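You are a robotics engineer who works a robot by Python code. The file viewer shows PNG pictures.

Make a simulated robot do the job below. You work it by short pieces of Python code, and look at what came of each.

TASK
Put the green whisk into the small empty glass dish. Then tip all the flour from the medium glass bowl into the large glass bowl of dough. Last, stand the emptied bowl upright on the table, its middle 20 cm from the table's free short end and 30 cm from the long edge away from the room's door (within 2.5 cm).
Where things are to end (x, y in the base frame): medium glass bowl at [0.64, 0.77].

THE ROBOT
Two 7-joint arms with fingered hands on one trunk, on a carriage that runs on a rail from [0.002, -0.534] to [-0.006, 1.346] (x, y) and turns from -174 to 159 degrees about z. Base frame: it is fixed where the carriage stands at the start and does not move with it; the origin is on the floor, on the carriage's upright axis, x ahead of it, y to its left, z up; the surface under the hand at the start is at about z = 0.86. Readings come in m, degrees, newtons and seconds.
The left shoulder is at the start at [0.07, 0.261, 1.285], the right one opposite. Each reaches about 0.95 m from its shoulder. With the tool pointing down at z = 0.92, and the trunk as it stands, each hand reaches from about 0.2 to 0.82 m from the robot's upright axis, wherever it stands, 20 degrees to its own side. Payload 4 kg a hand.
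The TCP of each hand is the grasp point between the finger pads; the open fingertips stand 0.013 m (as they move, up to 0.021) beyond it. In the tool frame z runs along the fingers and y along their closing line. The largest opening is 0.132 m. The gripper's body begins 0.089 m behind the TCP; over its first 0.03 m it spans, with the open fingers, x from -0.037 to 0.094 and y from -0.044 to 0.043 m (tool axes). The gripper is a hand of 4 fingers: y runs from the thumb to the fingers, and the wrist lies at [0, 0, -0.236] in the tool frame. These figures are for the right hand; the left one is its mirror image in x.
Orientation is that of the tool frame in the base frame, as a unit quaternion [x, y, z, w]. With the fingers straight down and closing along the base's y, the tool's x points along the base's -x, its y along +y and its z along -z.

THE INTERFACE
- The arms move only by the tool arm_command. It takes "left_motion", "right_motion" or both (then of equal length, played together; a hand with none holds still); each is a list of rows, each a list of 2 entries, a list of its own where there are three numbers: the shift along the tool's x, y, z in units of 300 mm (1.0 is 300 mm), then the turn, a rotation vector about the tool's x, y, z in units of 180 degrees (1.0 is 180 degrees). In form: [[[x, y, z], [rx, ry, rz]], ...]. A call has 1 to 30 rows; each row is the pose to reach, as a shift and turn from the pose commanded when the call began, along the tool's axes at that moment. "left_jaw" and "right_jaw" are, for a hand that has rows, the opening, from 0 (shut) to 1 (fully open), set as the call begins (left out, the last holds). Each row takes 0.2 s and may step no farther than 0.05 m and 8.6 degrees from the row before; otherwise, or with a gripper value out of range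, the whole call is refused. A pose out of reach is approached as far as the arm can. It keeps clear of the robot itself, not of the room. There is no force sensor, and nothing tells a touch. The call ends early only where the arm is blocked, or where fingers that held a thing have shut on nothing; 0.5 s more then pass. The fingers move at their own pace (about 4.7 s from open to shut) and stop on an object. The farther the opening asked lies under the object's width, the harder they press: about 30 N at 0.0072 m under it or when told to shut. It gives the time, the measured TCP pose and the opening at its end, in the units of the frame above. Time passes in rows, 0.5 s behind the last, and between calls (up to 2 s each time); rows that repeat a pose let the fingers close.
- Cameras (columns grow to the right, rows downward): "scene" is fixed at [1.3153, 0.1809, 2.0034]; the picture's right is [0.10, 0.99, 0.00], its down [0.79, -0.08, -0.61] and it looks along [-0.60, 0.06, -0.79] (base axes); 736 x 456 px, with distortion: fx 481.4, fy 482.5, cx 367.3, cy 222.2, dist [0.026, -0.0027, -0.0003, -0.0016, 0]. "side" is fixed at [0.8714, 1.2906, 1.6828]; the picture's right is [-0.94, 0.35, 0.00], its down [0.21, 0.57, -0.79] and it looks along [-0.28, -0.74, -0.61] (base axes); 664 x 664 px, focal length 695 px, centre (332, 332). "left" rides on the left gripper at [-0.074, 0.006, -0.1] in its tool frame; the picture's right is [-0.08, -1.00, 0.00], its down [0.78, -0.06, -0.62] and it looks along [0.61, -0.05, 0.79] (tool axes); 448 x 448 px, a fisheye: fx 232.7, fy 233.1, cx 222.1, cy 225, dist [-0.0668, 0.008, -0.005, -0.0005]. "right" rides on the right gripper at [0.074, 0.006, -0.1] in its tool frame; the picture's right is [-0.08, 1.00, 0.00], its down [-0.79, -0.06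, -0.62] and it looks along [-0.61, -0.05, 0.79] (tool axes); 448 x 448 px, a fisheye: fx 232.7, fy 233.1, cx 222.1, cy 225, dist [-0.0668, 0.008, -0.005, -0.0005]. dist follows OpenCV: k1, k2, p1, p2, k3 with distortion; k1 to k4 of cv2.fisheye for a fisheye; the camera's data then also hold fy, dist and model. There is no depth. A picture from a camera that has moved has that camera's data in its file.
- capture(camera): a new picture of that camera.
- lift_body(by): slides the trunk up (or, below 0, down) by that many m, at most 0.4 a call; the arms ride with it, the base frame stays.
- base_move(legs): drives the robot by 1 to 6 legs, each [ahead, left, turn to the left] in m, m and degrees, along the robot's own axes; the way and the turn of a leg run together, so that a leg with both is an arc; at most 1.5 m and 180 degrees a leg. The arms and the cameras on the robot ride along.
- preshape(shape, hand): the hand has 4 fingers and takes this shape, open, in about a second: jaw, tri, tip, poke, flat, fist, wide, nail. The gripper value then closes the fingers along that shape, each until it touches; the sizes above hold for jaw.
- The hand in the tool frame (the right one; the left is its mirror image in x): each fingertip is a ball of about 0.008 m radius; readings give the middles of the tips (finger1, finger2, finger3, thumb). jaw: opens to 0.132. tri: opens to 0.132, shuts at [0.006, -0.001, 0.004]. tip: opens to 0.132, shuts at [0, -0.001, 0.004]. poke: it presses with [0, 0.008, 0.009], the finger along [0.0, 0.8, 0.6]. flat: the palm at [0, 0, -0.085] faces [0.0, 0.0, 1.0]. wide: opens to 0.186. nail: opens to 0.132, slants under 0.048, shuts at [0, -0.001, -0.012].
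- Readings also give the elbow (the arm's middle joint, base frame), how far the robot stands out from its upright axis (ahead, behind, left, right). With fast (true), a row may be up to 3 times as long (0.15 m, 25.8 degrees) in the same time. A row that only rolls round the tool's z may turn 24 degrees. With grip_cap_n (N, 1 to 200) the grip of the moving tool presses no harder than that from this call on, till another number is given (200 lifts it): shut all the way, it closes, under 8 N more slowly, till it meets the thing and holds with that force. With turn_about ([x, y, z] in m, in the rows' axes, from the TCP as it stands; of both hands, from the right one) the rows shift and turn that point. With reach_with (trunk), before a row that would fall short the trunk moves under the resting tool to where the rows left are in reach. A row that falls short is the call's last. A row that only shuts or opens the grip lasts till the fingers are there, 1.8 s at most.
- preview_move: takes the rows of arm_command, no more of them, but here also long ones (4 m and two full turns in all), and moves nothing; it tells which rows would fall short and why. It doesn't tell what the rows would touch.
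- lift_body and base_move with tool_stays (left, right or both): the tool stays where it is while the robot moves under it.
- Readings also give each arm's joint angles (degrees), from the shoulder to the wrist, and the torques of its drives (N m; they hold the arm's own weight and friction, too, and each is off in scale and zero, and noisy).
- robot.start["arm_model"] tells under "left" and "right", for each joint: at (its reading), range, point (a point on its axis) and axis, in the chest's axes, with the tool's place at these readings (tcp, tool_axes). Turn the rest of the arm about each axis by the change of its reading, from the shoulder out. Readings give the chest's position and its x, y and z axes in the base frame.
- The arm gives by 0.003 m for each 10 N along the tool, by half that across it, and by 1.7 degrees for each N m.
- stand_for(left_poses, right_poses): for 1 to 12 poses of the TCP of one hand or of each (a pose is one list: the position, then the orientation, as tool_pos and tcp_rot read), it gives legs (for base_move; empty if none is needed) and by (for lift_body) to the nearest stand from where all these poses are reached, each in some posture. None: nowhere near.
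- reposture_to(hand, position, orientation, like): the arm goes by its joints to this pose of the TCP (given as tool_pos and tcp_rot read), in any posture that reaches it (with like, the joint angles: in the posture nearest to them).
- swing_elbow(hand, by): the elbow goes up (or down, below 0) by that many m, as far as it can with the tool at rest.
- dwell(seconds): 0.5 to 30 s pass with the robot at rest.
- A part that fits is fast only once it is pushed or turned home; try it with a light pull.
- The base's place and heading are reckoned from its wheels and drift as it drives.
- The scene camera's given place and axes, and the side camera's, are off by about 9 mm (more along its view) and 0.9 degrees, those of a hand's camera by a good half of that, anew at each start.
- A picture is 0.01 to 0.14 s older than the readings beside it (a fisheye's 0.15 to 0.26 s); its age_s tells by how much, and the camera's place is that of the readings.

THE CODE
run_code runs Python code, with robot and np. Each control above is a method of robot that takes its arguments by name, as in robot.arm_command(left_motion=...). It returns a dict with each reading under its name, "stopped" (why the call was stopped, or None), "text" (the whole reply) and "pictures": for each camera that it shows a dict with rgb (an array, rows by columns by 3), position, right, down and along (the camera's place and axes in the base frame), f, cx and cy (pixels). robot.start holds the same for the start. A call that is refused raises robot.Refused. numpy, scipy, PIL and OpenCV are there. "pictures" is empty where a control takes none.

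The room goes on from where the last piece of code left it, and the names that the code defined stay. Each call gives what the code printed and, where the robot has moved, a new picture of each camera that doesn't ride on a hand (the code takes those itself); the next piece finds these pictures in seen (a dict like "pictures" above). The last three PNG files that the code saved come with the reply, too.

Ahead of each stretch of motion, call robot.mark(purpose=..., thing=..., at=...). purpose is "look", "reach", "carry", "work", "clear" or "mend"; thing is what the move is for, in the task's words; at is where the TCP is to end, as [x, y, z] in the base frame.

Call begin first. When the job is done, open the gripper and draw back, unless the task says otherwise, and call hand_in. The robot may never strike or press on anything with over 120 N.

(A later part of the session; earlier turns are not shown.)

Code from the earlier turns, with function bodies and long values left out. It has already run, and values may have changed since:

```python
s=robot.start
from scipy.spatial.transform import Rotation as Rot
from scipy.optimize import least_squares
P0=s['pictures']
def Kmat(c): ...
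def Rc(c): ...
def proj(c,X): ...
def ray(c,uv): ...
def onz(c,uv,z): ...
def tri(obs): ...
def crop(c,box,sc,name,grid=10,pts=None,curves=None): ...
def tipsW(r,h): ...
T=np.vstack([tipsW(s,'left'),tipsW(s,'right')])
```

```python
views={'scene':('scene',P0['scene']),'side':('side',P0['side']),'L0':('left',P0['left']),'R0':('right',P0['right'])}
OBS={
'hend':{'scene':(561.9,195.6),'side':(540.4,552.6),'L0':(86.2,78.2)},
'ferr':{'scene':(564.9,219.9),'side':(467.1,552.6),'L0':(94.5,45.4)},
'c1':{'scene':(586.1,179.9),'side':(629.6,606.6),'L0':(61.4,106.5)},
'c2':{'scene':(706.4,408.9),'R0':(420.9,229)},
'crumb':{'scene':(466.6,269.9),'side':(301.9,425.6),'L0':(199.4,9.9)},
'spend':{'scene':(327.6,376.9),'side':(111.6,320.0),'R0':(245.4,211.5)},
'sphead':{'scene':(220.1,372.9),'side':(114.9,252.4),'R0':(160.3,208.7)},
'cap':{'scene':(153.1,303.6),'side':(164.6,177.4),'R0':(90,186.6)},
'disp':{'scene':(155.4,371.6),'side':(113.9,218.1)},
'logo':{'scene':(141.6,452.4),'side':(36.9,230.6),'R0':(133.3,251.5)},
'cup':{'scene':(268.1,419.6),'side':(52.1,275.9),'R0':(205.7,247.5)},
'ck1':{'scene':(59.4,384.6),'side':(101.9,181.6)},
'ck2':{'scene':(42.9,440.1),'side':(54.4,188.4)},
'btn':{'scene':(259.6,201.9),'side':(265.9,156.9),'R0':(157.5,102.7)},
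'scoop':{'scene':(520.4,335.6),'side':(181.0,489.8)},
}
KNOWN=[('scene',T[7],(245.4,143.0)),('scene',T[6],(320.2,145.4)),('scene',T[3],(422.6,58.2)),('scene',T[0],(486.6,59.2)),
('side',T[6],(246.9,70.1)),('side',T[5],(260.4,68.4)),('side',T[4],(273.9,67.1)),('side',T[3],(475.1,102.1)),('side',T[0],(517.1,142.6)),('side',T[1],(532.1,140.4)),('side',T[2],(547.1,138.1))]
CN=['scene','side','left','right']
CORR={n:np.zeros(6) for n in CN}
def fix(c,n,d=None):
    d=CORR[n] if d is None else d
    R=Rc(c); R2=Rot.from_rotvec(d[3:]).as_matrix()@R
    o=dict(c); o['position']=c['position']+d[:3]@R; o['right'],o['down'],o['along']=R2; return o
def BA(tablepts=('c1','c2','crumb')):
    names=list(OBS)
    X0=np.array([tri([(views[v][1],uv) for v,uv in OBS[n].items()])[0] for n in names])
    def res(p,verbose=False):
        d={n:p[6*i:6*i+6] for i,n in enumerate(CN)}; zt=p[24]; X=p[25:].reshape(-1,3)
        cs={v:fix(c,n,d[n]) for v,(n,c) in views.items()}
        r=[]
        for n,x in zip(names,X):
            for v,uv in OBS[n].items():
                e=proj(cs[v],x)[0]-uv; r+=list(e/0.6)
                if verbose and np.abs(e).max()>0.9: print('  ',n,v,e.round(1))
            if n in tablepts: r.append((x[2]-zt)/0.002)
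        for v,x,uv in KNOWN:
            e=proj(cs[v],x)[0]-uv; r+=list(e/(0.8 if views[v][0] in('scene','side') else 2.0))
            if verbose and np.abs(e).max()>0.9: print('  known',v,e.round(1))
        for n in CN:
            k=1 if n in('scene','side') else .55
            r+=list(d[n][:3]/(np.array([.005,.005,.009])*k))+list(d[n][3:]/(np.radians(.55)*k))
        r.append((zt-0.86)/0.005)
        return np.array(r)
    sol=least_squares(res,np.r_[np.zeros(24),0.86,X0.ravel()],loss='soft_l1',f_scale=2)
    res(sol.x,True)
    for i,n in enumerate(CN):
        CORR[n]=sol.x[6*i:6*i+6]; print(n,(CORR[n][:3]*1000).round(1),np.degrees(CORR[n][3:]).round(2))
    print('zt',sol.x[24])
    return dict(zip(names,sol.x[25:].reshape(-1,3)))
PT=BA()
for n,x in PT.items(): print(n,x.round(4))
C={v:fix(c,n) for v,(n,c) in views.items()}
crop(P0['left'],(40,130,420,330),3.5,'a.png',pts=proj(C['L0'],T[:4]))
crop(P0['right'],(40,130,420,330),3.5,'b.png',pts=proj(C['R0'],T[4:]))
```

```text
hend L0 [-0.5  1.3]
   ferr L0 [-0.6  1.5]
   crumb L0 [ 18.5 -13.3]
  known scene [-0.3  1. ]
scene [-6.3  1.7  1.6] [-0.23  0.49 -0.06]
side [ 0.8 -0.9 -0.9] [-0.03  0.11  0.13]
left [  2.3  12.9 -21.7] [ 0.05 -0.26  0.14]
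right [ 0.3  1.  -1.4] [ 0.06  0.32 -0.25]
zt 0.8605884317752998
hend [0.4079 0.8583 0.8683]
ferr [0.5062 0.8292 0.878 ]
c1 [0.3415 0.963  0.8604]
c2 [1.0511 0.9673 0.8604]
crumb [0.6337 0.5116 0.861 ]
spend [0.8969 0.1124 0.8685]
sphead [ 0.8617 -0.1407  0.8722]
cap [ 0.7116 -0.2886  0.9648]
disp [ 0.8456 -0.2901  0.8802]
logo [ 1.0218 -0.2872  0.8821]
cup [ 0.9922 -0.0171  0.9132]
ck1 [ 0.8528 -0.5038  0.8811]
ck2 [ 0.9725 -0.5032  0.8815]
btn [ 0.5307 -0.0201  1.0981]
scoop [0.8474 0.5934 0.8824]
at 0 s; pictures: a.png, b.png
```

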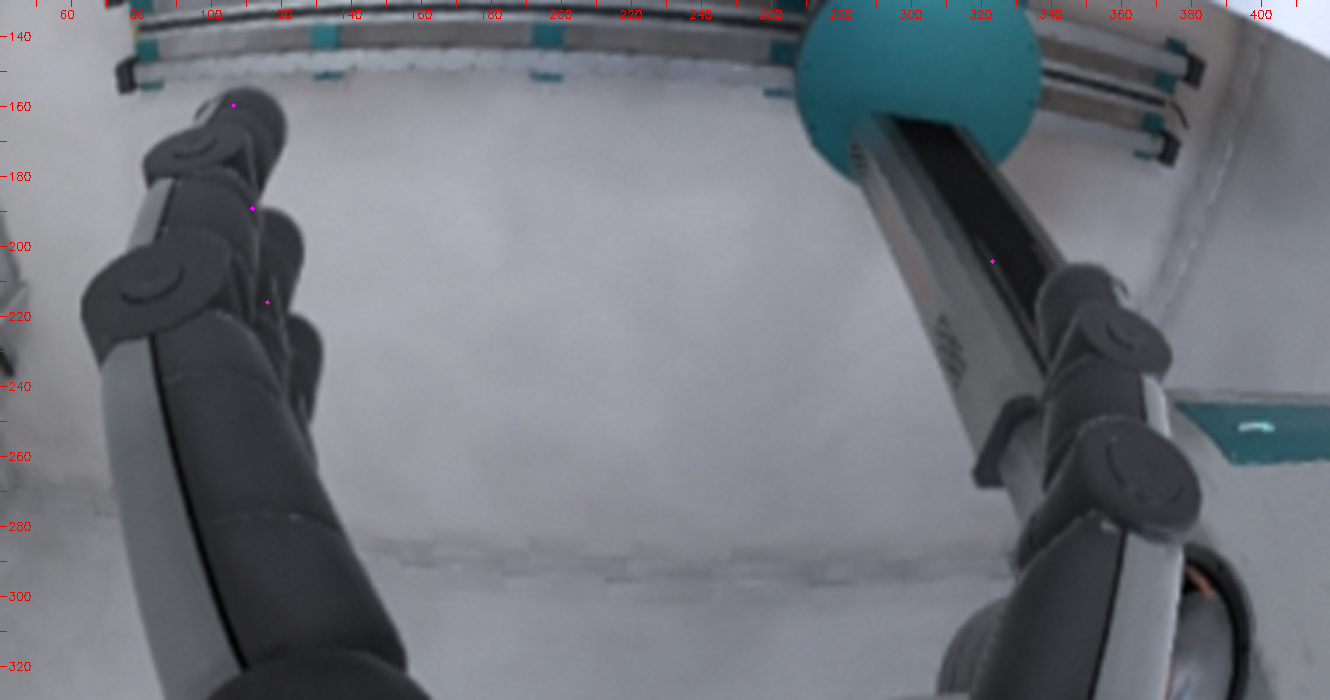

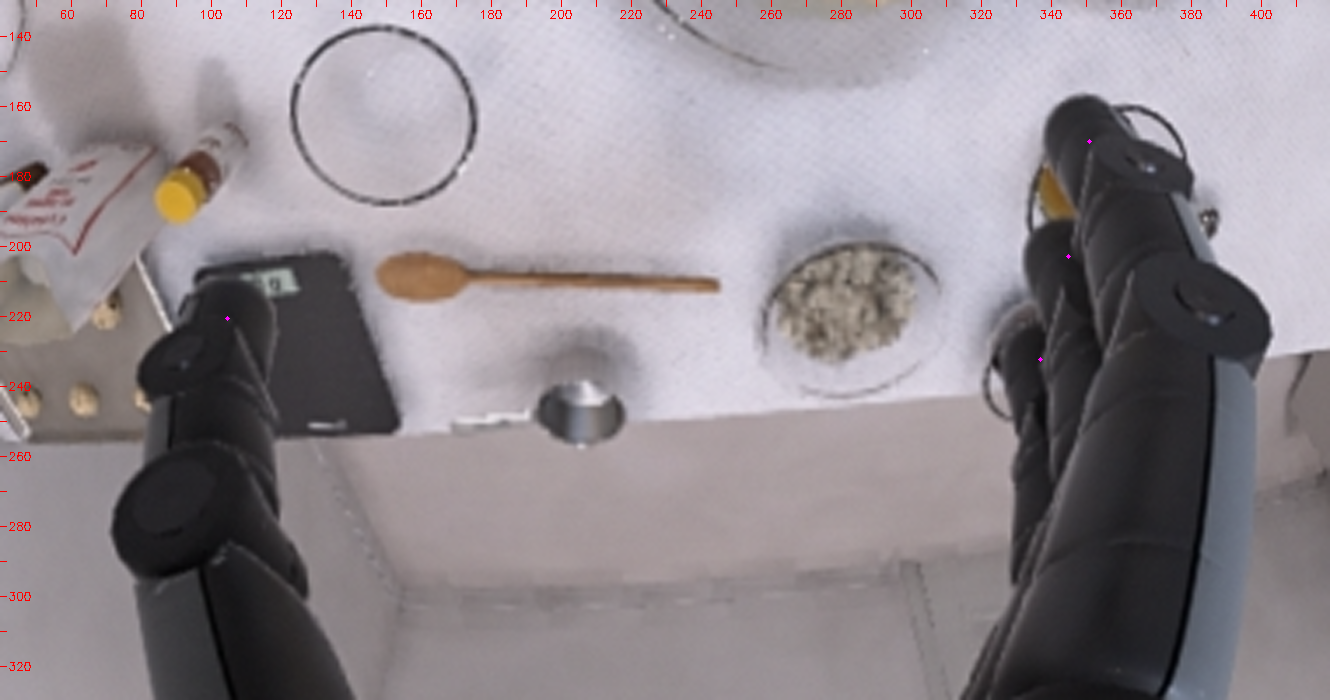

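```python
del OBS['crumb']['L0']
KNOWN+=[('L0',T[0],(109.1,166.8)),('L0',T[1],(114.5,201)),('L0',T[3],(347.6,217.1)),('R0',T[4],(350.2,169.1)),('R0',T[5],(344.2,204.2)),('R0',T[7],(106.2,221.1))]
PT=BA()
for n,x in PT.items(): print(n,x.round(4))
C={v:fix(c,n) for v,(n,c) in views.items()}
def U(o,sc,L): return [(o[0]+(x+.5)/sc-.5,o[1]+(y+.5)/sc-.5) for x,y in L]
def circ(p,n=120):
    a=np.linspace(0,2*np.pi,n,endpoint=False); return np.c_[p[0]+p[3]*np.cos(a),p[1]+p[3]*np.sin(a),np.full(n,p[2])]
def fitcirc(data,p0):
    def res(p):
        r=[]
        for c,uv in data:
            X=onz(c,uv,p[2]); r+=list(np.hypot(X[:,0]-p[0],X[:,1]-p[1])-p[3])
        return np.array(r)*1000
    so=least_squares(res,p0); print('rms mm',np.sqrt(np.mean(so.fun**2)).round(2),so.x.round(4)); return so.x
dish=fitcirc([(C['scene'],U((190,170),4,[(175,421),(270,500),(43,545),(130,624),(80,463),(245,448),(235,587),(70,605)])),
 (C['side'],U((140,140),4,[(67,350),(321,328),(185,401),(270,284),(100,388),(290,370)])),
 (C['R0'],U((40,130),3.5,[(290,112),(478,120),(382,24),(388,206)]))],[.7,-.1,.92,.07])
med=fitcirc([(C['scene'],U((190,170),4,[(965,108),(1104,235),(970,340),(824,215),(870,305),(1070,305)])),
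 (C['side'],U((140,140),4,[(588,815),(1063,825),(830,968),(800,676),(640,905),(1010,912),(650,715),(980,716)])),
 (C['L0'],U((30,0),3.5,[(642,70),(820,224),(668,153)]))],[.5,.4,.94,.095])
big=fitcirc([(C['scene'],U((190,170),4,[(620,86),(826,240),(615,428),(411,280),(470,378),(760,382),(520,114),(740,120)])),
 (C['side'],U((140,140),4,[(316,515),(901,505),(610,668),(620,350),(400,615),(820,605),(780,382),(400,400)])),
 ],[.5,.17,.97,.135])
cv=lambda c:[proj(c,circ(p)) for p in (dish,med,big)]
crop(P0['scene'],(190,170,480,340),4,'a.png',curves=cv(C['scene']))
crop(P0['side'],(140,190,420,410),4.5,'b.png',curves=cv(C['side']))
crop(P0['right'],(100,20,420,200),4,'c.png',curves=cv(C['R0']))
```

```text
known scene [-0.2  1. ]
  known L0 [-1.4  0.6]
  known R0 [0.3 1.3]
  known R0 [ 0.3 -1.1]
  known R0 [-0.9 -0.7]
scene [-5.6  2.2  1.1] [-0.25  0.53 -0.05]
side [ 1.9 -1.3 -0.4] [-0.03  0.17  0.13]
left [-7.8  2.9 -5.2] [0.1  0.15 0.09]
right [ 0.   0.9 -2.3] [ 0.09  0.31 -0.24]
zt 0.8607407794553315
hend [0.4076 0.8581 0.8689]
ferr [0.5054 0.8292 0.8783]
c1 [0.3412 0.9624 0.8606]
c2 [1.0509 0.9669 0.8606]
crumb [0.6344 0.5098 0.8611]
spend [0.897  0.1122 0.8686]
sphead [ 0.8619 -0.141   0.8723]
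cap [ 0.7118 -0.2892  0.9648]
disp [ 0.8459 -0.2905  0.8804]
logo [ 1.0222 -0.2875  0.8823]
cup [ 0.9925 -0.0173  0.9134]
ck1 [ 0.8532 -0.5042  0.8812]
ck2 [ 0.973  -0.5035  0.8817]
btn [ 0.5306 -0.0206  1.098 ]
scoop [0.8471 0.5931 0.8825]
rms mm 1.01 [ 0.6943 -0.1223  0.9222  0.071 ]
rms mm 1.98 [0.5239 0.4209 0.9398 0.1005]
rms mm 2.38 [0.5443 0.182  0.9645 0.1405]
at 0 s; pictures: a.png, b.png, c.png
```

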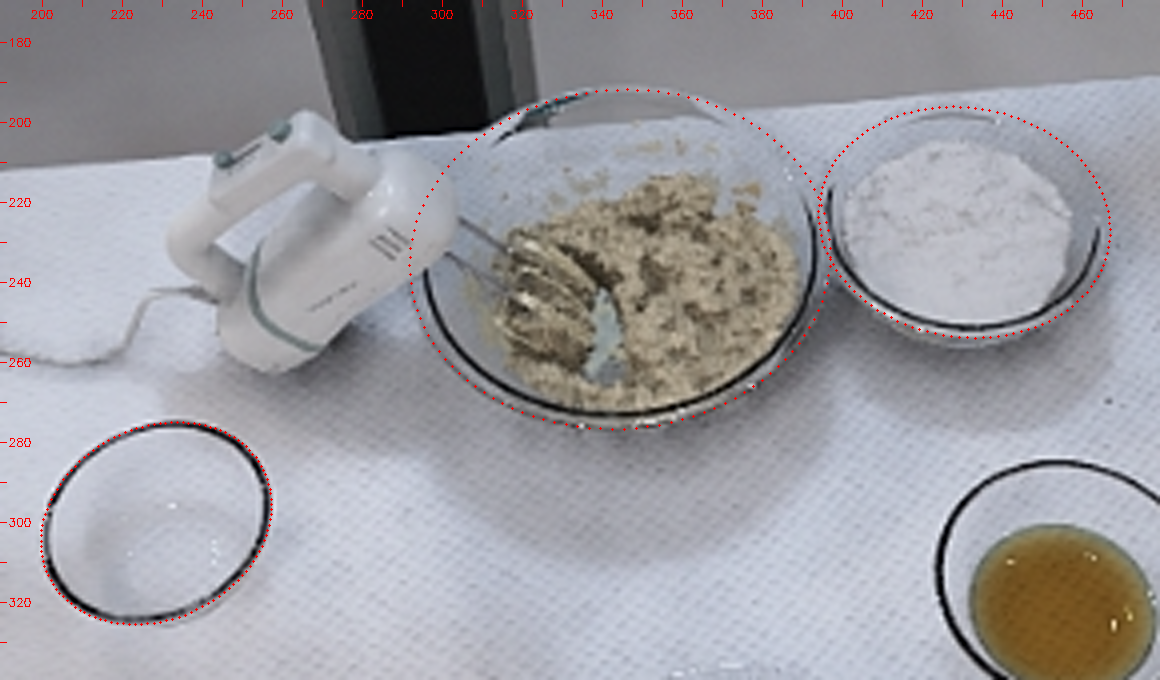

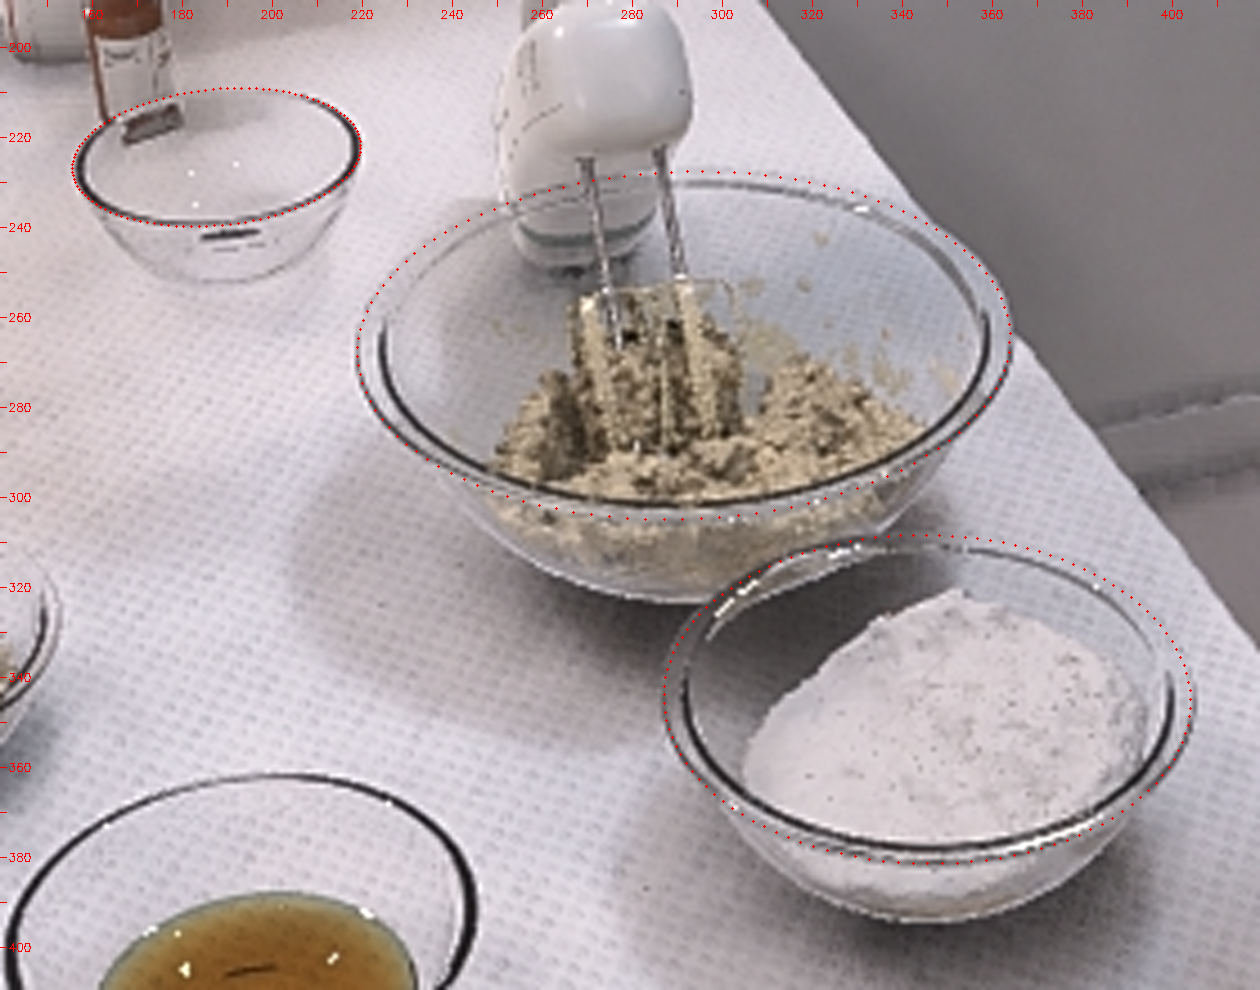

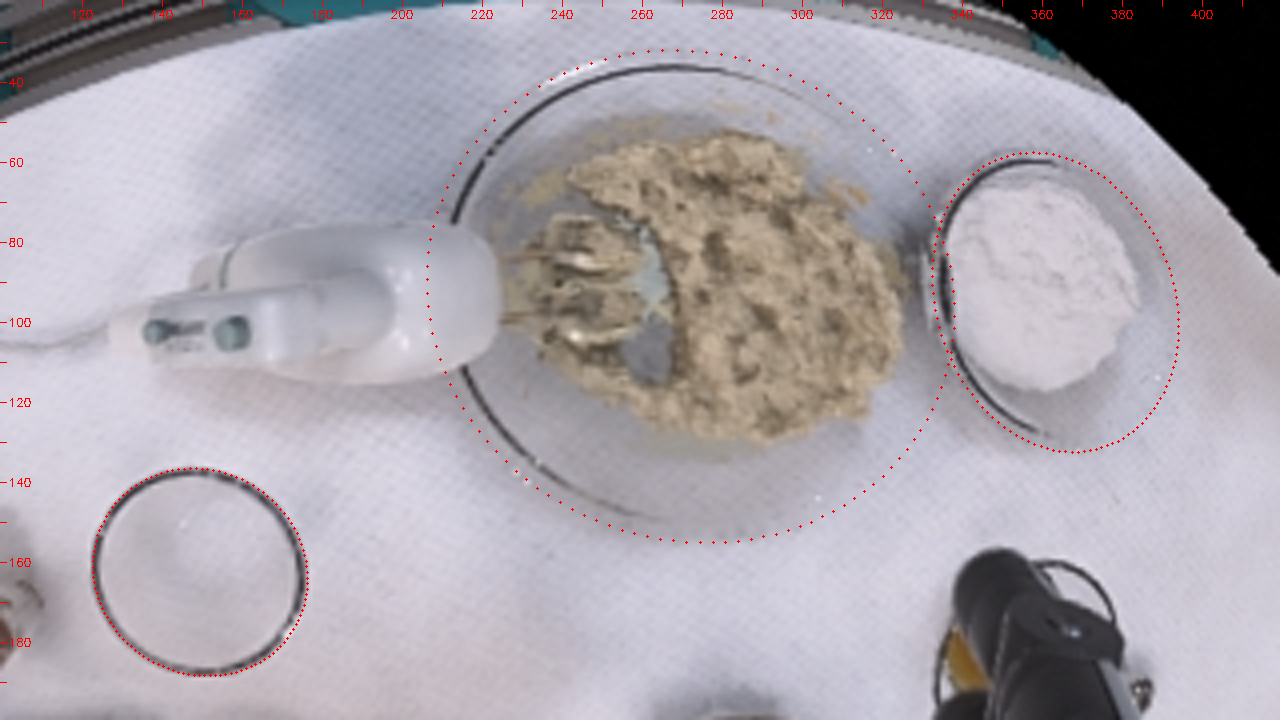

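```python
def avgcap(cam,n=8):
    cs=[robot.capture(camera=cam)['pictures'][cam] for _ in range(n)]
    o=dict(cs[-1]); o['rgb']=np.mean([c['rgb'].astype(float) for c in cs],0).round().astype(np.uint8); return o
A_side=avgcap('side'); A_scene=avgcap('scene'); A_left=avgcap('left')
crop(A_side,(278,298,414,404),9,'a.png',grid=5)
crop(A_scene,(385,185,480,268),12,'b.png',grid=5)
crop(A_left,(195,0,345,80),9,'c.png',grid=5)
```

```text
at 0 s; pictures: a.png, b.png, c.png
```

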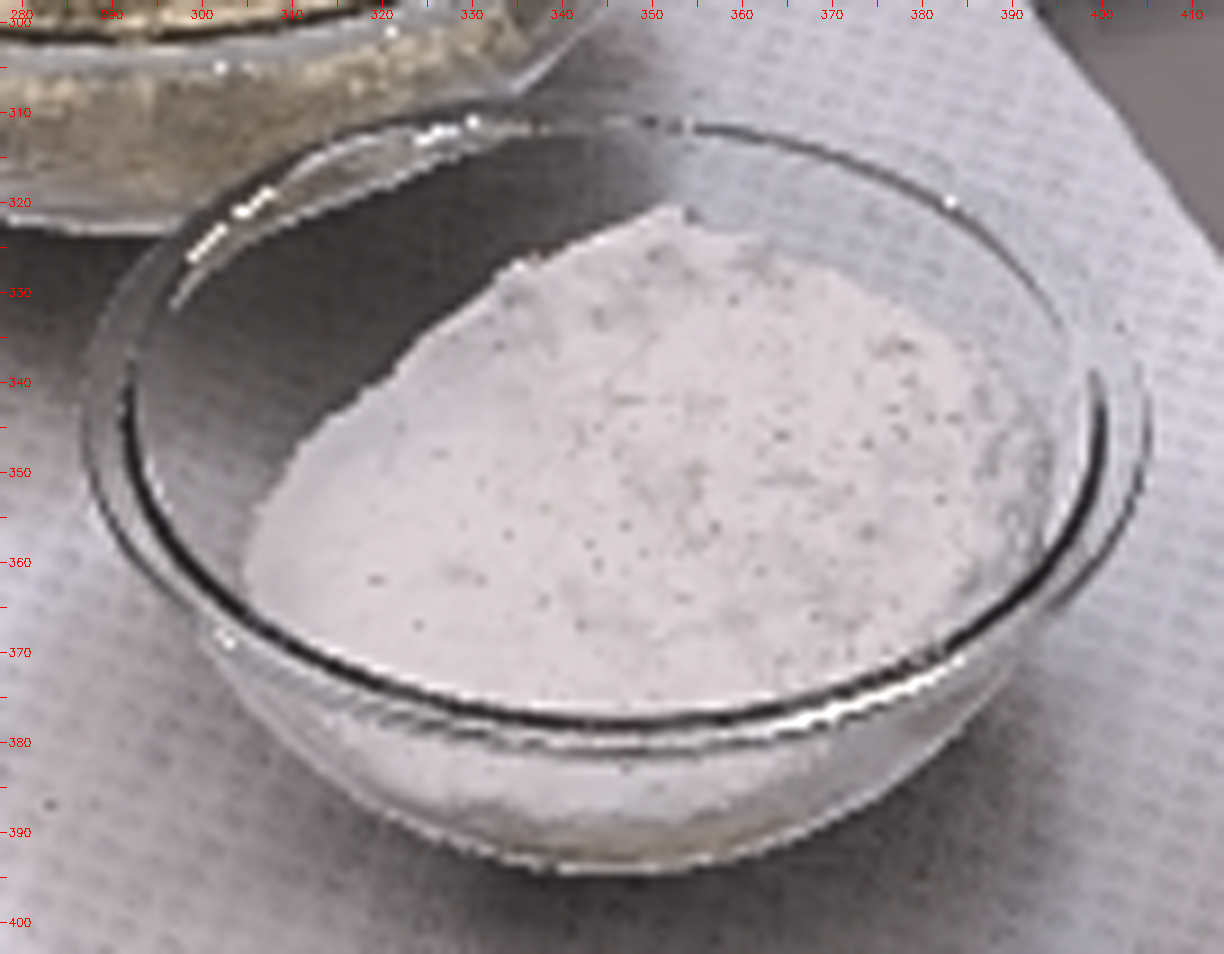

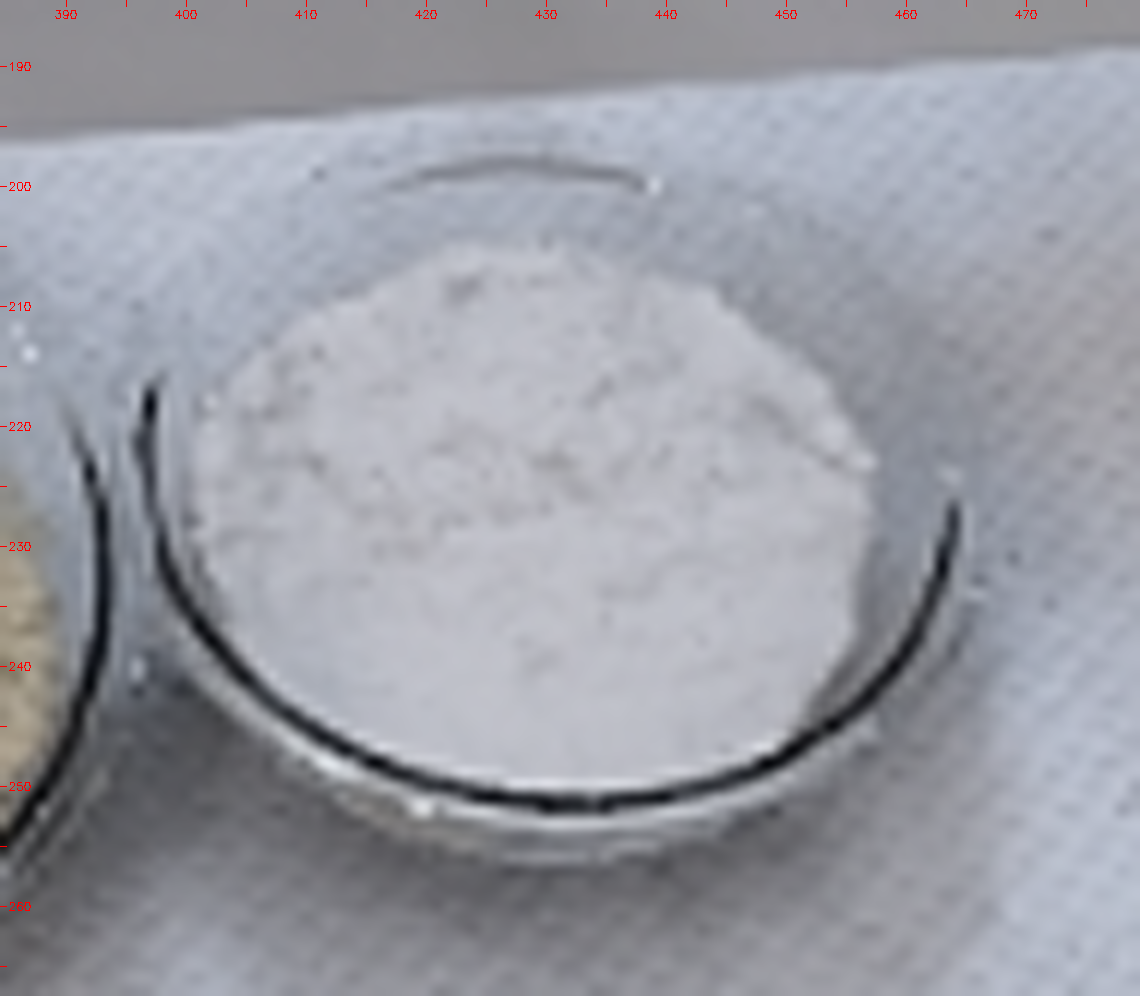

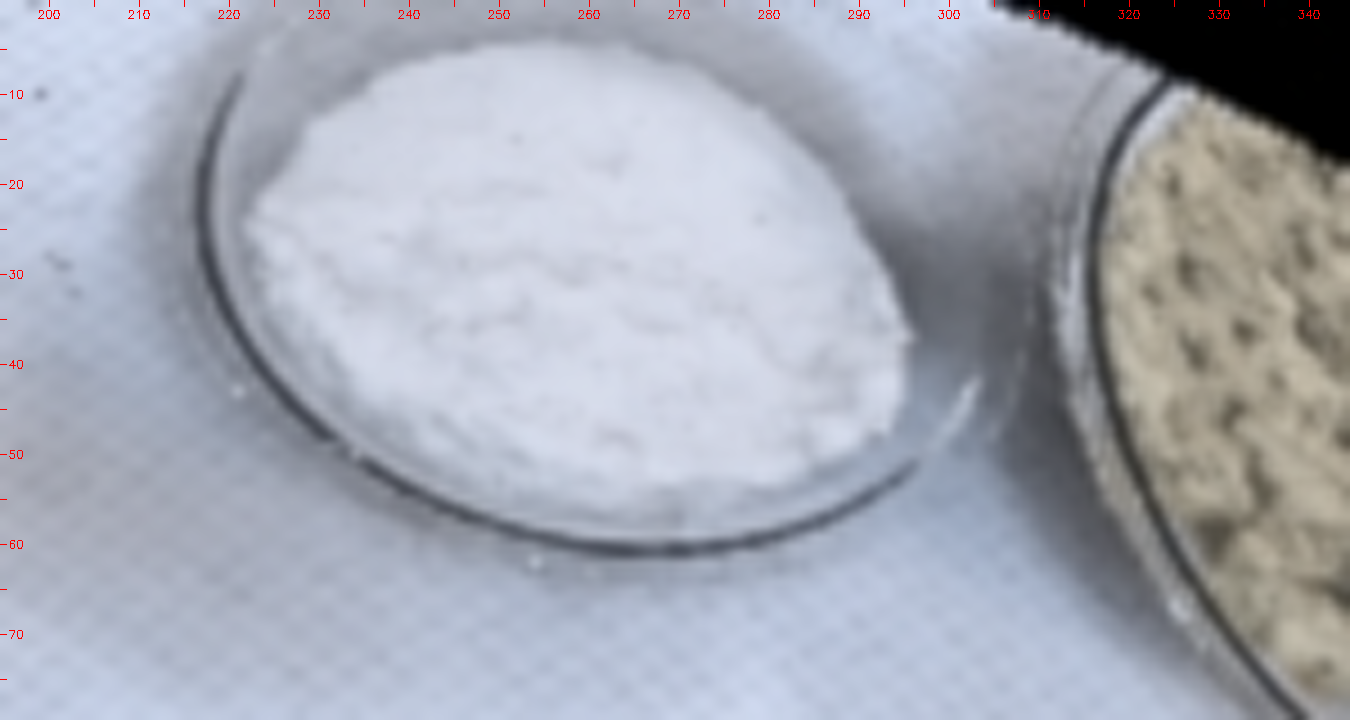

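```python
medin=fitcirc([(C['side'],U((278,298),9,[(128,425),(150,520),(230,605),(400,690),(620,724),(830,698),(1000,612),(1085,505),(1099,420),(1010,255),(850,165),(700,128),(560,126)])),
(C['scene'],U((385,185),12,[(145,450),(165,570),(240,680),(400,775),(580,803),(780,757),(900,660),(953,520),(520,165),(630,182)])),
(C['L0'],U((195,0),9,[(203,200),(225,310),(320,432),(500,525),(660,551),(820,520),(910,468),(225,105)]))],med)
medout=fitcirc([(C['side'],U((278,298),9,[(81,420),(97,510),(160,590),(620,760),(1110,545),(1151,430),(170,225),(300,150),(100,330)]))],med)
bigin=fitcirc([(C['scene'],U((190,170),4,[(425,280),(450,335),(520,390),(615,414),(720,390),(790,325),(814,250),(540,112)])),
(C['side'],U((140,190),4.5,[(383,345),(410,415),(520,480),(670,505),(850,478),(950,420),(987,345),(700,179),(850,205)])),
(C['R0'],U((100,20),4,[(455,215),(500,140),(580,85),(675,67),(470,380),(530,458),(620,510)]))],big)
# wall profile from silhouette rays: for each z the min radial distance among silhouette rays
sil=U((278,298),9,[(200,625),(225,680),(280,750),(350,808),(450,853),(540,872),(620,877),(720,868),(830,825),(920,765),(990,695),(1035,630)])
for z in np.arange(0.862,0.94,0.006):
    X=onz(C['side'],sil,z); d=np.hypot(X[:,0]-medin[0],X[:,1]-medin[1]); print(round(z,3),d.min().round(4),d.argmin())
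print('flour corner',tri([(C['scene'],U((385,185),12,[(875,462)])[0]),(C['L0'],U((195,0),9,[(246,228)])[0])]))
print('flour corner2',tri([(C['side'],U((278,298),9,[(678,205)])[0]),(C['L0'],U((195,0),9,[(912,338)])[0])]))
print('whisk tip',tri([(C['scene'],(567.6,249.3)),(C['side'],(387.1,554.6))]))
for uv,z in [((406,532.4),.887),((407,571.8),.887),((520,545.6),.870),((520,558.6),.870),((472,546.6),.877),((472,557.2),.877)]:
    print(uv,onz(C['side'],uv,z).round(4), np.linalg.norm(onz(C['side'],uv,z)-C['side']['position']))
sil=U((140,190),4.5,[(100,210),(125,248),(165,274),(220,281),(280,268),(325,235),(345,200)])
for z in np.arange(0.862,0.925,0.006):
    X=onz(C['side'],sil,z); d=np.hypot(X[:,0]-dish[0],X[:,1]-dish[1]); print('dish',round(z,3),d.min().round(4),d.argmin())
crop(A_side,(378,520,550,585),8,'a.png',grid=5)
crop(A_scene,(540,188,595,258),14,'b.png',grid=5)
crop(A_side,(148,200,228,260),14,'c.png',grid=5)
```

```text
rms mm 0.77 [0.5233 0.4203 0.9386 0.0928]
rms mm 0.0 [0.8694 1.2908 1.6841 0.    ]
rms mm 1.23 [0.543  0.1823 0.9647 0.1307]
0.862 0.0492 6
0.868 0.0557 6
0.874 0.0621 6
0.88 0.0679 8
0.886 0.073 8
0.892 0.0768 9
0.898 0.0807 10
0.904 0.0828 0
0.91 0.0847 0
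0.916 0.0871 0
0.922 0.09 0
0.928 0.0933 0
0.934 0.097 0
flour corner (array([0.5133626 , 0.50309815, 0.91823526]), [array([0.3, 0. ]), array([0.4, 0.1])])
flour corner2 (array([0.49645928, 0.35779766, 0.94260044]), [array([-5.7, -2.8]), array([-3.8,  2.6])])
whisk tip (array([0.60971388, 0.79813741, 0.88336424]), [array([-0. , -0.1]), array([-0.2,  0.2])])
(406, 532.4) [[0.5721 0.777  0.887 ]] 0.9939094356295004
(407, 571.8) [[0.5968 0.8328 0.887 ]] 0.958903250114629
(520, 545.6) [[0.4282 0.8397 0.87  ]] 1.030049686259528
(520, 558.6) [[0.4394 0.8575 0.87  ]] 1.0176095403802914
(472, 546.6) [[0.4941 0.8224 0.877 ]] 1.0058717799906436
(472, 557.2) [[0.5023 0.8371 0.877 ]] 0.9960660436019048
dish 0.862 0.0222 3
dish 0.868 0.032 3
dish 0.874 0.042 3
dish 0.88 0.0509 5
dish 0.886 0.0547 1
dish 0.892 0.0589 1
dish 0.898 0.0611 0
dish 0.904 0.0615 0
dish 0.91 0.0637 0
dish 0.916 0.0677 0
dish 0.922 0.0731 0
at 0 s; pictures: a.png, b.png, c.png
```

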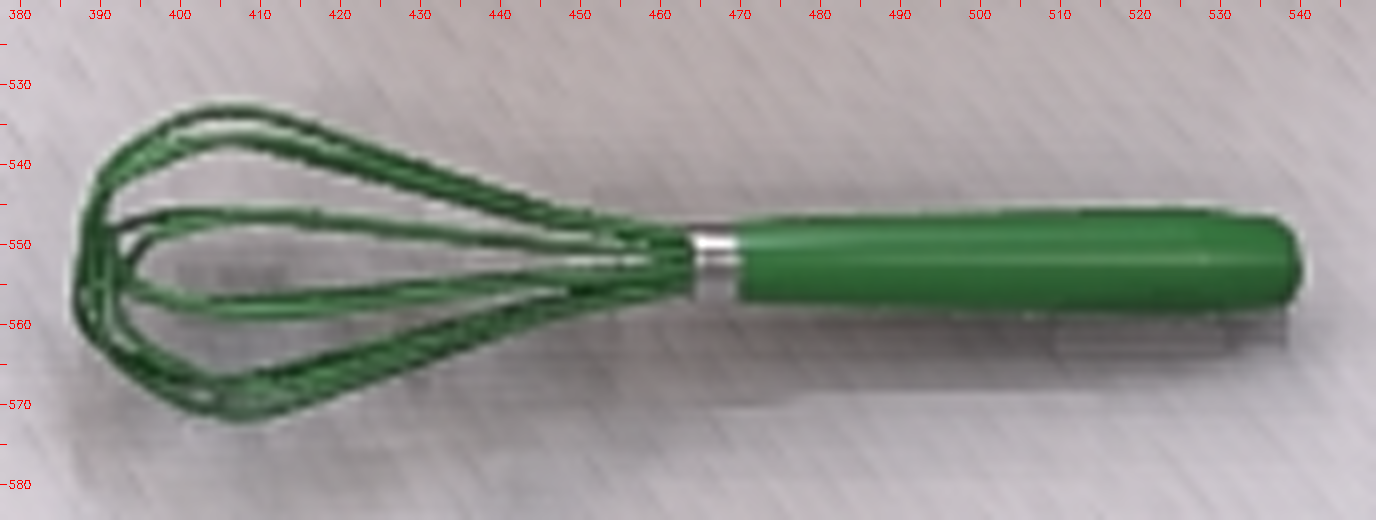

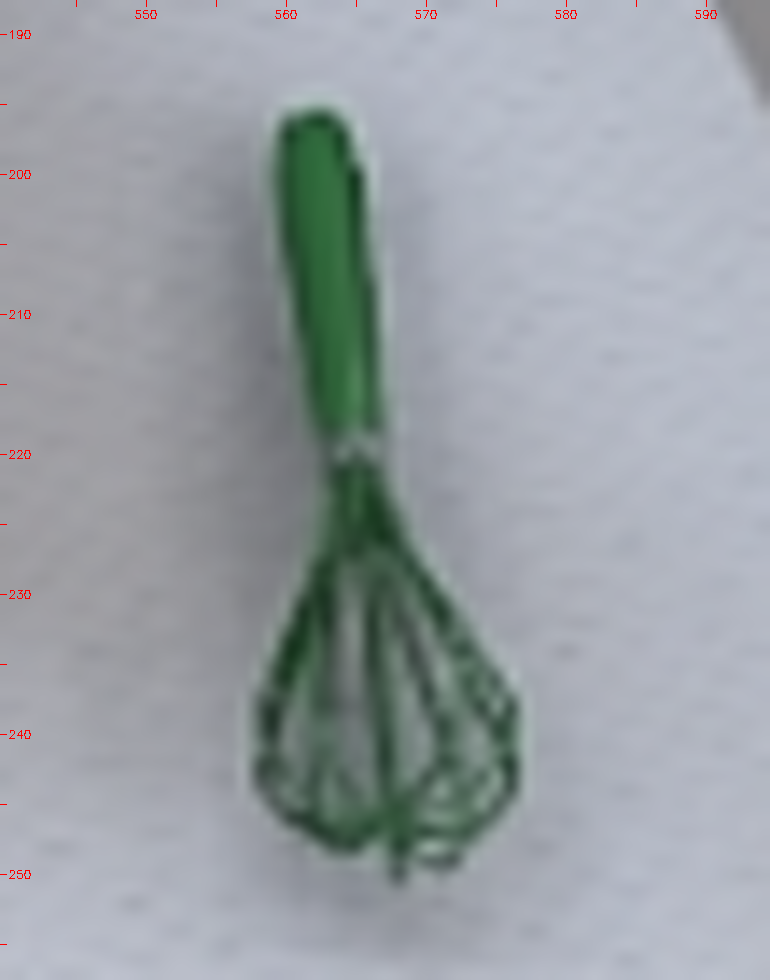

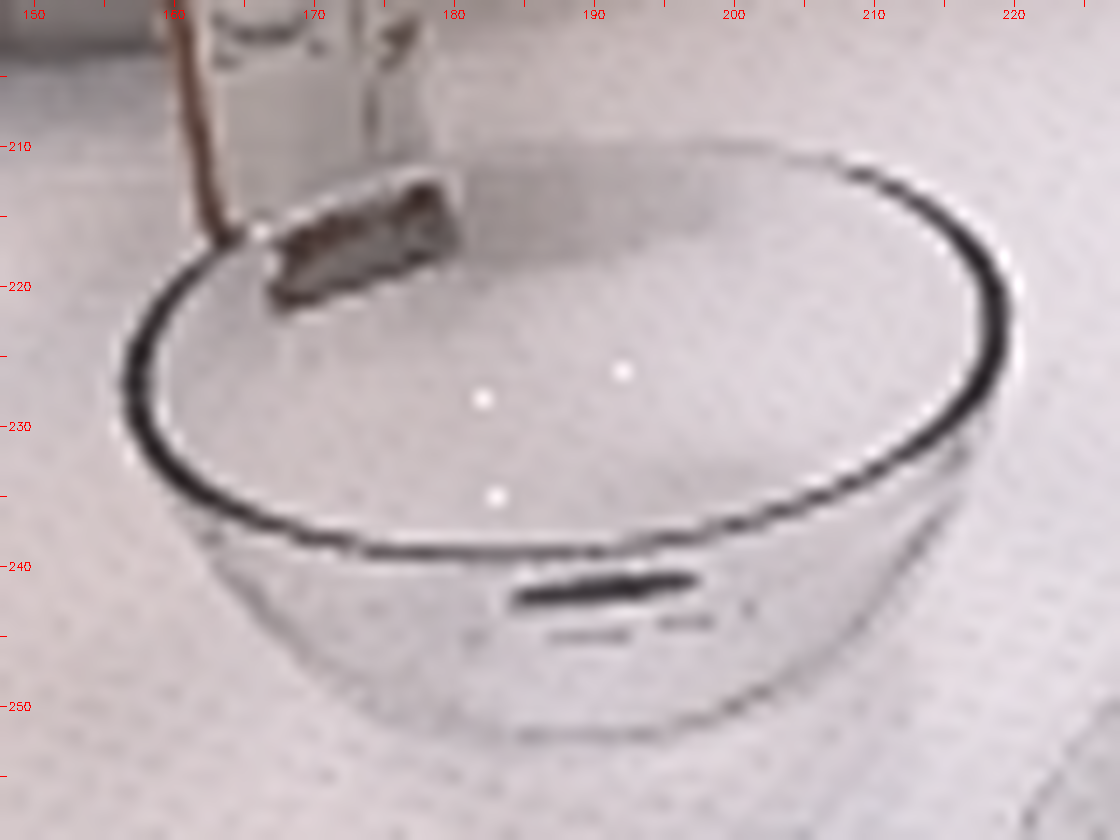

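```python
AM=s['arm_model']
def fk(h,q,chest=np.array([0,0,1.2847]),Rch=np.eye(3)):
    m=AM[h]; R=np.eye(3); t=np.zeros(3); pts=[]; axs=[]
    for i in range(7):
        p=np.array(m['point'][i]); a=np.array(m['axis'][i]); a=a/np.linalg.norm(a)
        pts.append(R@p+t); axs.append(R@a)
        th=np.radians(q[i]-m['at'][i]); K=np.array([[0,-a[2],a[1]],[a[2],0,-a[0]],[-a[1],a[0],0]])
        Ri=np.eye(3)+np.sin(th)*K+(1-np.cos(th))*K@K
        t=R@(p-Ri@p)+t; R=R@Ri
    tcp=R@np.array(m['tcp'])+t; Rt=R@np.array(m['tool_axes']).T
    return Rch@tcp+chest,Rch@Rt,np.array(pts)@Rch.T+chest,np.array(axs)@Rch.T
def ik(h,p,R,q0,chest,Rch=np.eye(3),it=60,mid=0.02):
    rg=np.array(AM[h]['range']); q=np.array(q0,float); c=rg.mean(1); w=(rg[:,1]-rg[:,0])/2
    for k in range(it):
        t,Rt,pts,ax=fk(h,q,chest,Rch)
        e=np.r_[p-t,0.3*Rot.from_matrix(R@Rt.T).as_rotvec()]
        J=np.vstack([np.cross(ax,t-pts).T,0.3*ax.T])
        Jp=J.T@np.linalg.inv(J@J.T+1e-4*np.eye(6))
        u=(q-c)/w
        dq=Jp@e+(np.eye(7)-Jp@J)@(-mid*u**5*5)*(k<it-8)
        n=np.abs(dq).max()
        if n>0.2: dq*=0.2/n
        q=np.clip(q+np.degrees(dq),rg[:,0],rg[:,1])
    t,Rt,pts,ax=fk(h,q,chest,Rch)
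    return q,np.linalg.norm(p-t),np.degrees(Rot.from_matrix(R@Rt.T).magnitude()),pts
print(fk('left',s['left_joint angles'])[0],fk('right',s['right_joint angles'])[0])
print('mixer slider',tri([(C['scene'],U((190,170),4,[(222,158)])[0]),(C['R0'],U((100,20),4,[(156,331)])[0])]))
print('beater root1',tri([(C['scene'],U((190,170),4,[(448,254)])[0]),(C['side'],U((140,190),4.5,[(585,160)])[0])]))
print('beater root2',tri([(C['scene'],U((190,170),4,[(458,217)])[0]),(C['side'],U((140,190),4.5,[(660,150)])[0])]))
def onx(c,uv,x):
    v=ray(c,uv); t=(x-c['position'][0])/v[:,0]; return c['position']+v*t[:,None]
print(onx(C['scene'],U((190,170),4,[(167,245),(305,112),(400,152),(459,205),(440,255),(270,373),(218,330)]),0.532).round(3))
print('carton top',onx(C['side'],[(130,67),(130,80)],0.72).round(3))
print('bag top',tri([(C['scene'],U((0,250),4,[(415,128)])[0]),(C['side'],U((0,100),4,[(655,117)])[0])]))
egg=fitcirc([(C['side'],U((20,340),4,[(483,250),(906,205),(720,88),(660,375),(560,135),(850,305)])),(C['scene'],[(423,312),(492,318),(454,284),(461,347)])],[.77,.45,.92,.08])
```

```text
[0.31411281 0.47817054 1.32827936] [0.57302136 0.07096623 1.33207306]
mixer slider (array([ 0.52521624, -0.0614312 ,  1.06719516]), [array([0., 0.]), array([ 0., -0.])])
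beater root1 (array([0.55589025, 0.06977776, 0.99103598]), [array([-0.1, -0.5]), array([-0.4,  0.5])])
beater root2 (array([0.52394404, 0.07648215, 0.99172238]), [array([-0.3, -1.3]), array([-1.2,  1.3])])
[[ 0.532 -0.112  0.992]
 [ 0.532 -0.002  1.112]
 [ 0.532  0.049  1.067]
 [ 0.532  0.08   1.009]
 [ 0.532  0.061  0.957]
 [ 0.532 -0.075  0.833]
 [ 0.532 -0.1    0.892]]
carton top [[ 0.72  -0.656  1.119]
 [ 0.72  -0.734  1.061]]
bag top (array([ 0.68986963, -0.37356419,  1.04905433]), [array([-0.1, -0.5]), array([-0.3,  0.4])])
rms mm 0.81 [0.7936 0.4413 0.9212 0.0841]
at 0 s; pictures: none, as the robot has not moved
```

```python
def Rz(d): return Rot.from_euler('z',d,degrees=True).as_matrix()
def Rax(a,d): a=np.array(a,float); return Rot.from_rotvec(a/np.linalg.norm(a)*np.radians(d)).as_matrix()
RD=np.diag([-1.,1,-1])
def e(az): return np.array([np.cos(np.radians(az)),np.sin(np.radians(az)),0])
wd=np.array([0.6097,0.7981])-PT['hend'][:2]; waz=np.degrees(np.arctan2(wd[1],wd[0])); print(waz)
pg=np.r_[PT['hend'][:2]+0.042*e(waz)[:2],0.875]; Rg=Rz(waz)@RD
qR=np.array(s['right_joint angles']); qL=np.array(s['left_joint angles'])
np.set_printoptions(suppress=True,linewidth=170,precision=4)
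for yb in (0.55,0.65,0.72,0.8):
    for z in (0.875,1.0,1.18):
        q,ep,er,pts=ik('right',np.r_[pg[:2],z],Rg,qR,np.array([0,yb,1.2847])); print('pick',yb,z,q.round(0),round(ep,4),round(er,1),pts[3].round(2))
for yb in (0.05,0.15,0.25):
  for az in (20,40):
    p=np.r_[dish[:2]-0.108*e(az)[:2],0.95]; R=Rax(e(az+90),25)@Rz(az)@RD
    q,ep,er,pts=ik('right',p,R,qR,np.array([0,yb,1.2847])); print('place',yb,az,q.round(0),round(ep,4),round(er,1),pts[3].round(2),pts[5].round(2))
```

```text
-16.539349180871586
pick 0.55 0.875 [ 66. -23. -96.  55.  70. -84.  16.] 0.1204 9.2 [0.37 0.46 1.15]
pick 0.55 1.0 [ 84. -23. -93.  64.  85. -88.  21.] 0.0901 7.6 [0.4  0.46 1.25]
pick 0.55 1.18 [109. -23. -86.  58. 107. -94.  17.] 0.0938 8.4 [0.38 0.46 1.39]
pick 0.65 0.875 [  70.  -14. -100.   82.   72.  -83.   25.] 0.0 0.0 [0.4  0.51 1.16]
pick 0.65 1.0 [ 89. -13. -96.  89.  89. -84.  29.] 0.0 0.0 [0.43 0.5  1.27]
pick 0.65 1.18 [110. -13. -88.  85. 110. -89.  25.] 0.0 0.0 [0.4  0.51 1.41]
pick 0.72 0.875 [  72.   -3. -101.   96.   71.  -82.   28.] 0.0 0.0 [0.42 0.51 1.17]
pick 0.72 1.0 [ 90.  -2. -98. 103.  88. -82.  32.] 0.0 0.0 [0.44 0.51 1.28]
pick 0.72 1.18 [111.  -2. -88.  99. 111. -88.  27.] 0.0 0.0 [0.42 0.5  1.42]
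pick 0.8 0.875 [  73.    9. -102.  108.   69.  -82.   29.] 0.0 0.0 [0.42 0.51 1.17]
pick 0.8 1.0 [ 91.  10. -99. 115.  87. -82.  32.] 0.0 0.0 [0.44 0.51 1.29]
pick 0.8 1.18 [112.  10. -89. 111. 112. -87.  27.] 0.0 0.0 [0.42 0.5  1.42]
place 0.05 20 [  86.   23. -102.   77.  104.  -97.  -57.] 0.0 0.0 [ 0.42 -0.33  1.26] [ 0.69 -0.13  1.16]
place 0.05 40 [  88.   23. -105.   77.   98.  -98.  -76.] 0.0 0.0 [ 0.42 -0.33  1.26] [ 0.69 -0.13  1.16]
place 0.15 20 [  86.   33. -102.   79.  101.  -98.  -64.] 0.0 0.0 [ 0.4  -0.29  1.26] [ 0.69 -0.13  1.16]
place 0.15 40 [  87.   33. -105.   78.   93.  -98.  -84.] 0.0 0.0 [ 0.4  -0.29  1.26] [ 0.69 -0.13  1.16]
place 0.25 20 [  86.   41. -101.   75.   97.  -99.  -75.] 0.0 0.0 [ 0.37 -0.23  1.25] [ 0.69 -0.13  1.16]
place 0.25 40 [  85.   40. -103.   75.   88.  -99.  -95.] 0.0 0.0 [ 0.37 -0.23  1.25] [ 0.69 -0.13  1.16]
at 0 s; pictures: none, as the robot has not moved
```

```python
ZT=0.8605; MB=np.array([medin[0],medin[1],ZT]); BB=np.array([bigin[0],bigin[1],bigin[2]])
# bowl frame: origin bottom centre, x toward the grip, z up
def grip_in_bowl(lean=22,r=0.086,h=0.058,thumb_in=True):
    z=np.array([-np.sin(np.radians(lean)),0,-np.cos(np.radians(lean))]); y=np.array([np.cos(np.radians(lean)),0,-np.sin(np.radians(lean))])
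    if not thumb_in: y=-y
    return np.array([r,0,h]),np.c_[np.cross(y,z),y,z]
def bowl_pour(az,th,lip):
    R=Rz(az)@Rax([0,-1,0],th); return lip-R@np.array([-0.1,0,0.078]),R
def test(h,yb,azg,azp,azf,thumb_in=True,lift=0,verbose=True,q0=None):
    gp,gR=grip_in_bowl(thumb_in=thumb_in); ch=np.array([0,yb,1.2847+lift])
    seq=[('pre',MB+[0,0,.12],Rz(azg)),('grip',MB,Rz(azg)),('lift',MB+[0,.03,.13],Rz(azg))]
    for th,d,z in [(15,.075,1.04),(45,.055,1.005),(70,.05,.985),(90,.05,.98),(110,.05,.98),(130,.05,.985)]:
        lip=np.r_[(BB+[0,0.02,0]+d*e(azp))[:2],z]; seq.append((f'p{th}',)+bowl_pour(azp,th,lip))
    seq+=seq[-2:2:-1]
    seq+=[('over',np.array([.64,.7,ZT+.1]),Rz(azf)),('set',np.array([.64,.77,ZT]),Rz(azf))]
    q=(qL if h=='left' else qR) if q0 is None else q0; worst=0; rg=np.array(AM[h]['range']); mm=1e9
    for n,p,R in seq:
        q,ep,er,pts=ik(h,p+R@gp,R@gR,q,ch,it=40); worst=max(worst,ep+er/300); m=np.minimum(q-rg[:,0],rg[:,1]-q).min(); mm=min(mm,m)
        if verbose: print(n,q.round(0),round(ep,4),round(er,1),'elb',pts[3].round(2),'wr',pts[5].round(2))
    return round(worst,4),round(mm,1)
for ti in (True,False):
  for yb in (0.05,0.15):
    for azp in (0,20,40,60):
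        print(ti,yb,azp,[test('left',yb,azg,azp,azf,ti,verbose=False) for azg,azf in ((45,60),(70,110))])
test('left',.15,50,30,80)
```

```text
True 0.05 0 [(np.float64(0.4979), np.float64(0.0)), (np.float64(0.427), np.float64(0.0))]
True 0.05 20 [(np.float64(0.5128), np.float64(0.0)), (np.float64(0.4684), np.float64(0.0))]
True 0.05 40 [(np.float64(0.5881), np.float64(0.0)), (np.float64(0.5881), np.float64(0.0))]
True 0.05 60 [(np.float64(0.59), np.float64(0.0)), (np.float64(0.59), np.float64(0.0))]
True 0.15 0 [(np.float64(0.4915), np.float64(0.0)), (np.float64(0.4915), np.float64(0.0))]
True 0.15 20 [(np.float64(0.5443), np.float64(0.0)), (np.float64(0.5443), np.float64(0.0))]
True 0.15 40 [(np.float64(0.7152), np.float64(0.0)), (np.float64(0.7152), np.float64(0.0))]
True 0.15 60 [(np.float64(0.7113), np.float64(0.0)), (np.float64(0.7113), np.float64(0.0))]
False 0.05 0 [(np.float64(0.4986), np.float64(0.0)), (np.float64(0.4267), np.float64(0.0))]
False 0.05 20 [(np.float64(0.5275), np.float64(0.0)), (np.float64(0.4681), np.float64(0.0))]
False 0.05 40 [(np.float64(0.4996), np.float64(0.0)), (np.float64(0.4681), np.float64(0.0))]
False 0.05 60 [(np.float64(0.5142), np.float64(0.0)), (np.float64(0.5142), np.float64(0.0))]
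False 0.15 0 [(np.float64(0.4912), np.float64(0.0)), (np.float64(0.4912), np.float64(0.0))]
False 0.15 20 [(np.float64(0.4772), np.float64(0.0)), (np.float64(0.4367), np.float64(0.0))]
False 0.15 40 [(np.float64(0.5665), np.float64(0.0)), (np.float64(0.5665), np.float64(0.0))]
False 0.15 60 [(np.float64(0.6185), np.float64(0.0)), (np.float64(0.6185), np.float64(0.0))]
pre [ -63.  140.   27.   73.  -32.   71. -129.] 0.0 0.0 elb [0.34 0.64 1.4 ] wr [0.64 0.55 1.26]
grip [ -66.  147.   13.   72.  -15.   57. -142.] 0.0571 5.4 elb [0.37 0.61 1.39] wr [0.64 0.56 1.19]
lift [ -60.  139.   24.   71.  -30.   73. -133.] 0.0 0.0 elb [0.34 0.65 1.4 ] wr [0.64 0.58 1.27]
p15 [ -66.  147.   39.   37.  -35.   80. -139.] 0.2424 24.4 elb [0.38 0.6  1.39] wr [0.71 0.6  1.4 ]
p45 [ -66.  147.   66.   70.  -89.   76. -101.] 0.1332 13.9 elb [0.38 0.59 1.41] wr [0.64 0.39 1.38]
p70 [ -66.  147.   75.   96. -118.   93.  -73.] 0.1424 15.9 elb [0.37 0.59 1.41] wr [0.53 0.3  1.35]
p90 [ -66.  147.   75.  112. -130.  115.  -53.] 0.2094 26.3 elb [0.37 0.59 1.41] wr [0.45 0.28 1.31]
p110 [ -66.  147.   61.  118. -126.  115.  -18.] 0.2784 48.7 elb [0.38 0.59 1.4 ] wr [0.43 0.3  1.24]
p130 [-66. 147.  48. 104. -96. 115.  37.] 0.371 102.3 elb [0.38 0.59 1.4 ] wr [0.49 0.34 1.22]
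p110 [ -66.  147.   59.  116. -118.  115.   -8.] 0.2952 59.4 elb [0.38 0.59 1.4 ] wr [0.43 0.31 1.24]
p90 [ -66.  147.   74.  112. -130.  115.  -53.] 0.2095 26.4 elb [0.37 0.59 1.41] wr [0.45 0.28 1.31]
p70 [ -66.  147.   75.   96. -118.   93.  -73.] 0.1424 15.9 elb [0.37 0.59 1.41] wr [0.53 0.3  1.35]
p45 [ -66.  147.   66.   70.  -89.   76. -101.] 0.1333 13.8 elb [0.37 0.59 1.41] wr [0.64 0.39 1.38]
p15 [ -66.  147.   43.   36.  -39.   81. -139.] 0.2438 24.1 elb [0.38 0.6  1.4 ] wr [0.71 0.59 1.42]
over [ -66.  143.  -61.   20.   71.  100. -154.] 0.2418 23.6 elb [0.33 0.66 1.39] wr [0.59 0.87 1.47]
set [ -66.  135.  -62.   14.   81.   97. -160.] 0.3666 36.6 elb [0.3  0.69 1.37] wr [0.53 0.93 1.47]
at 0 s; pictures: none, as the robot has not moved
```

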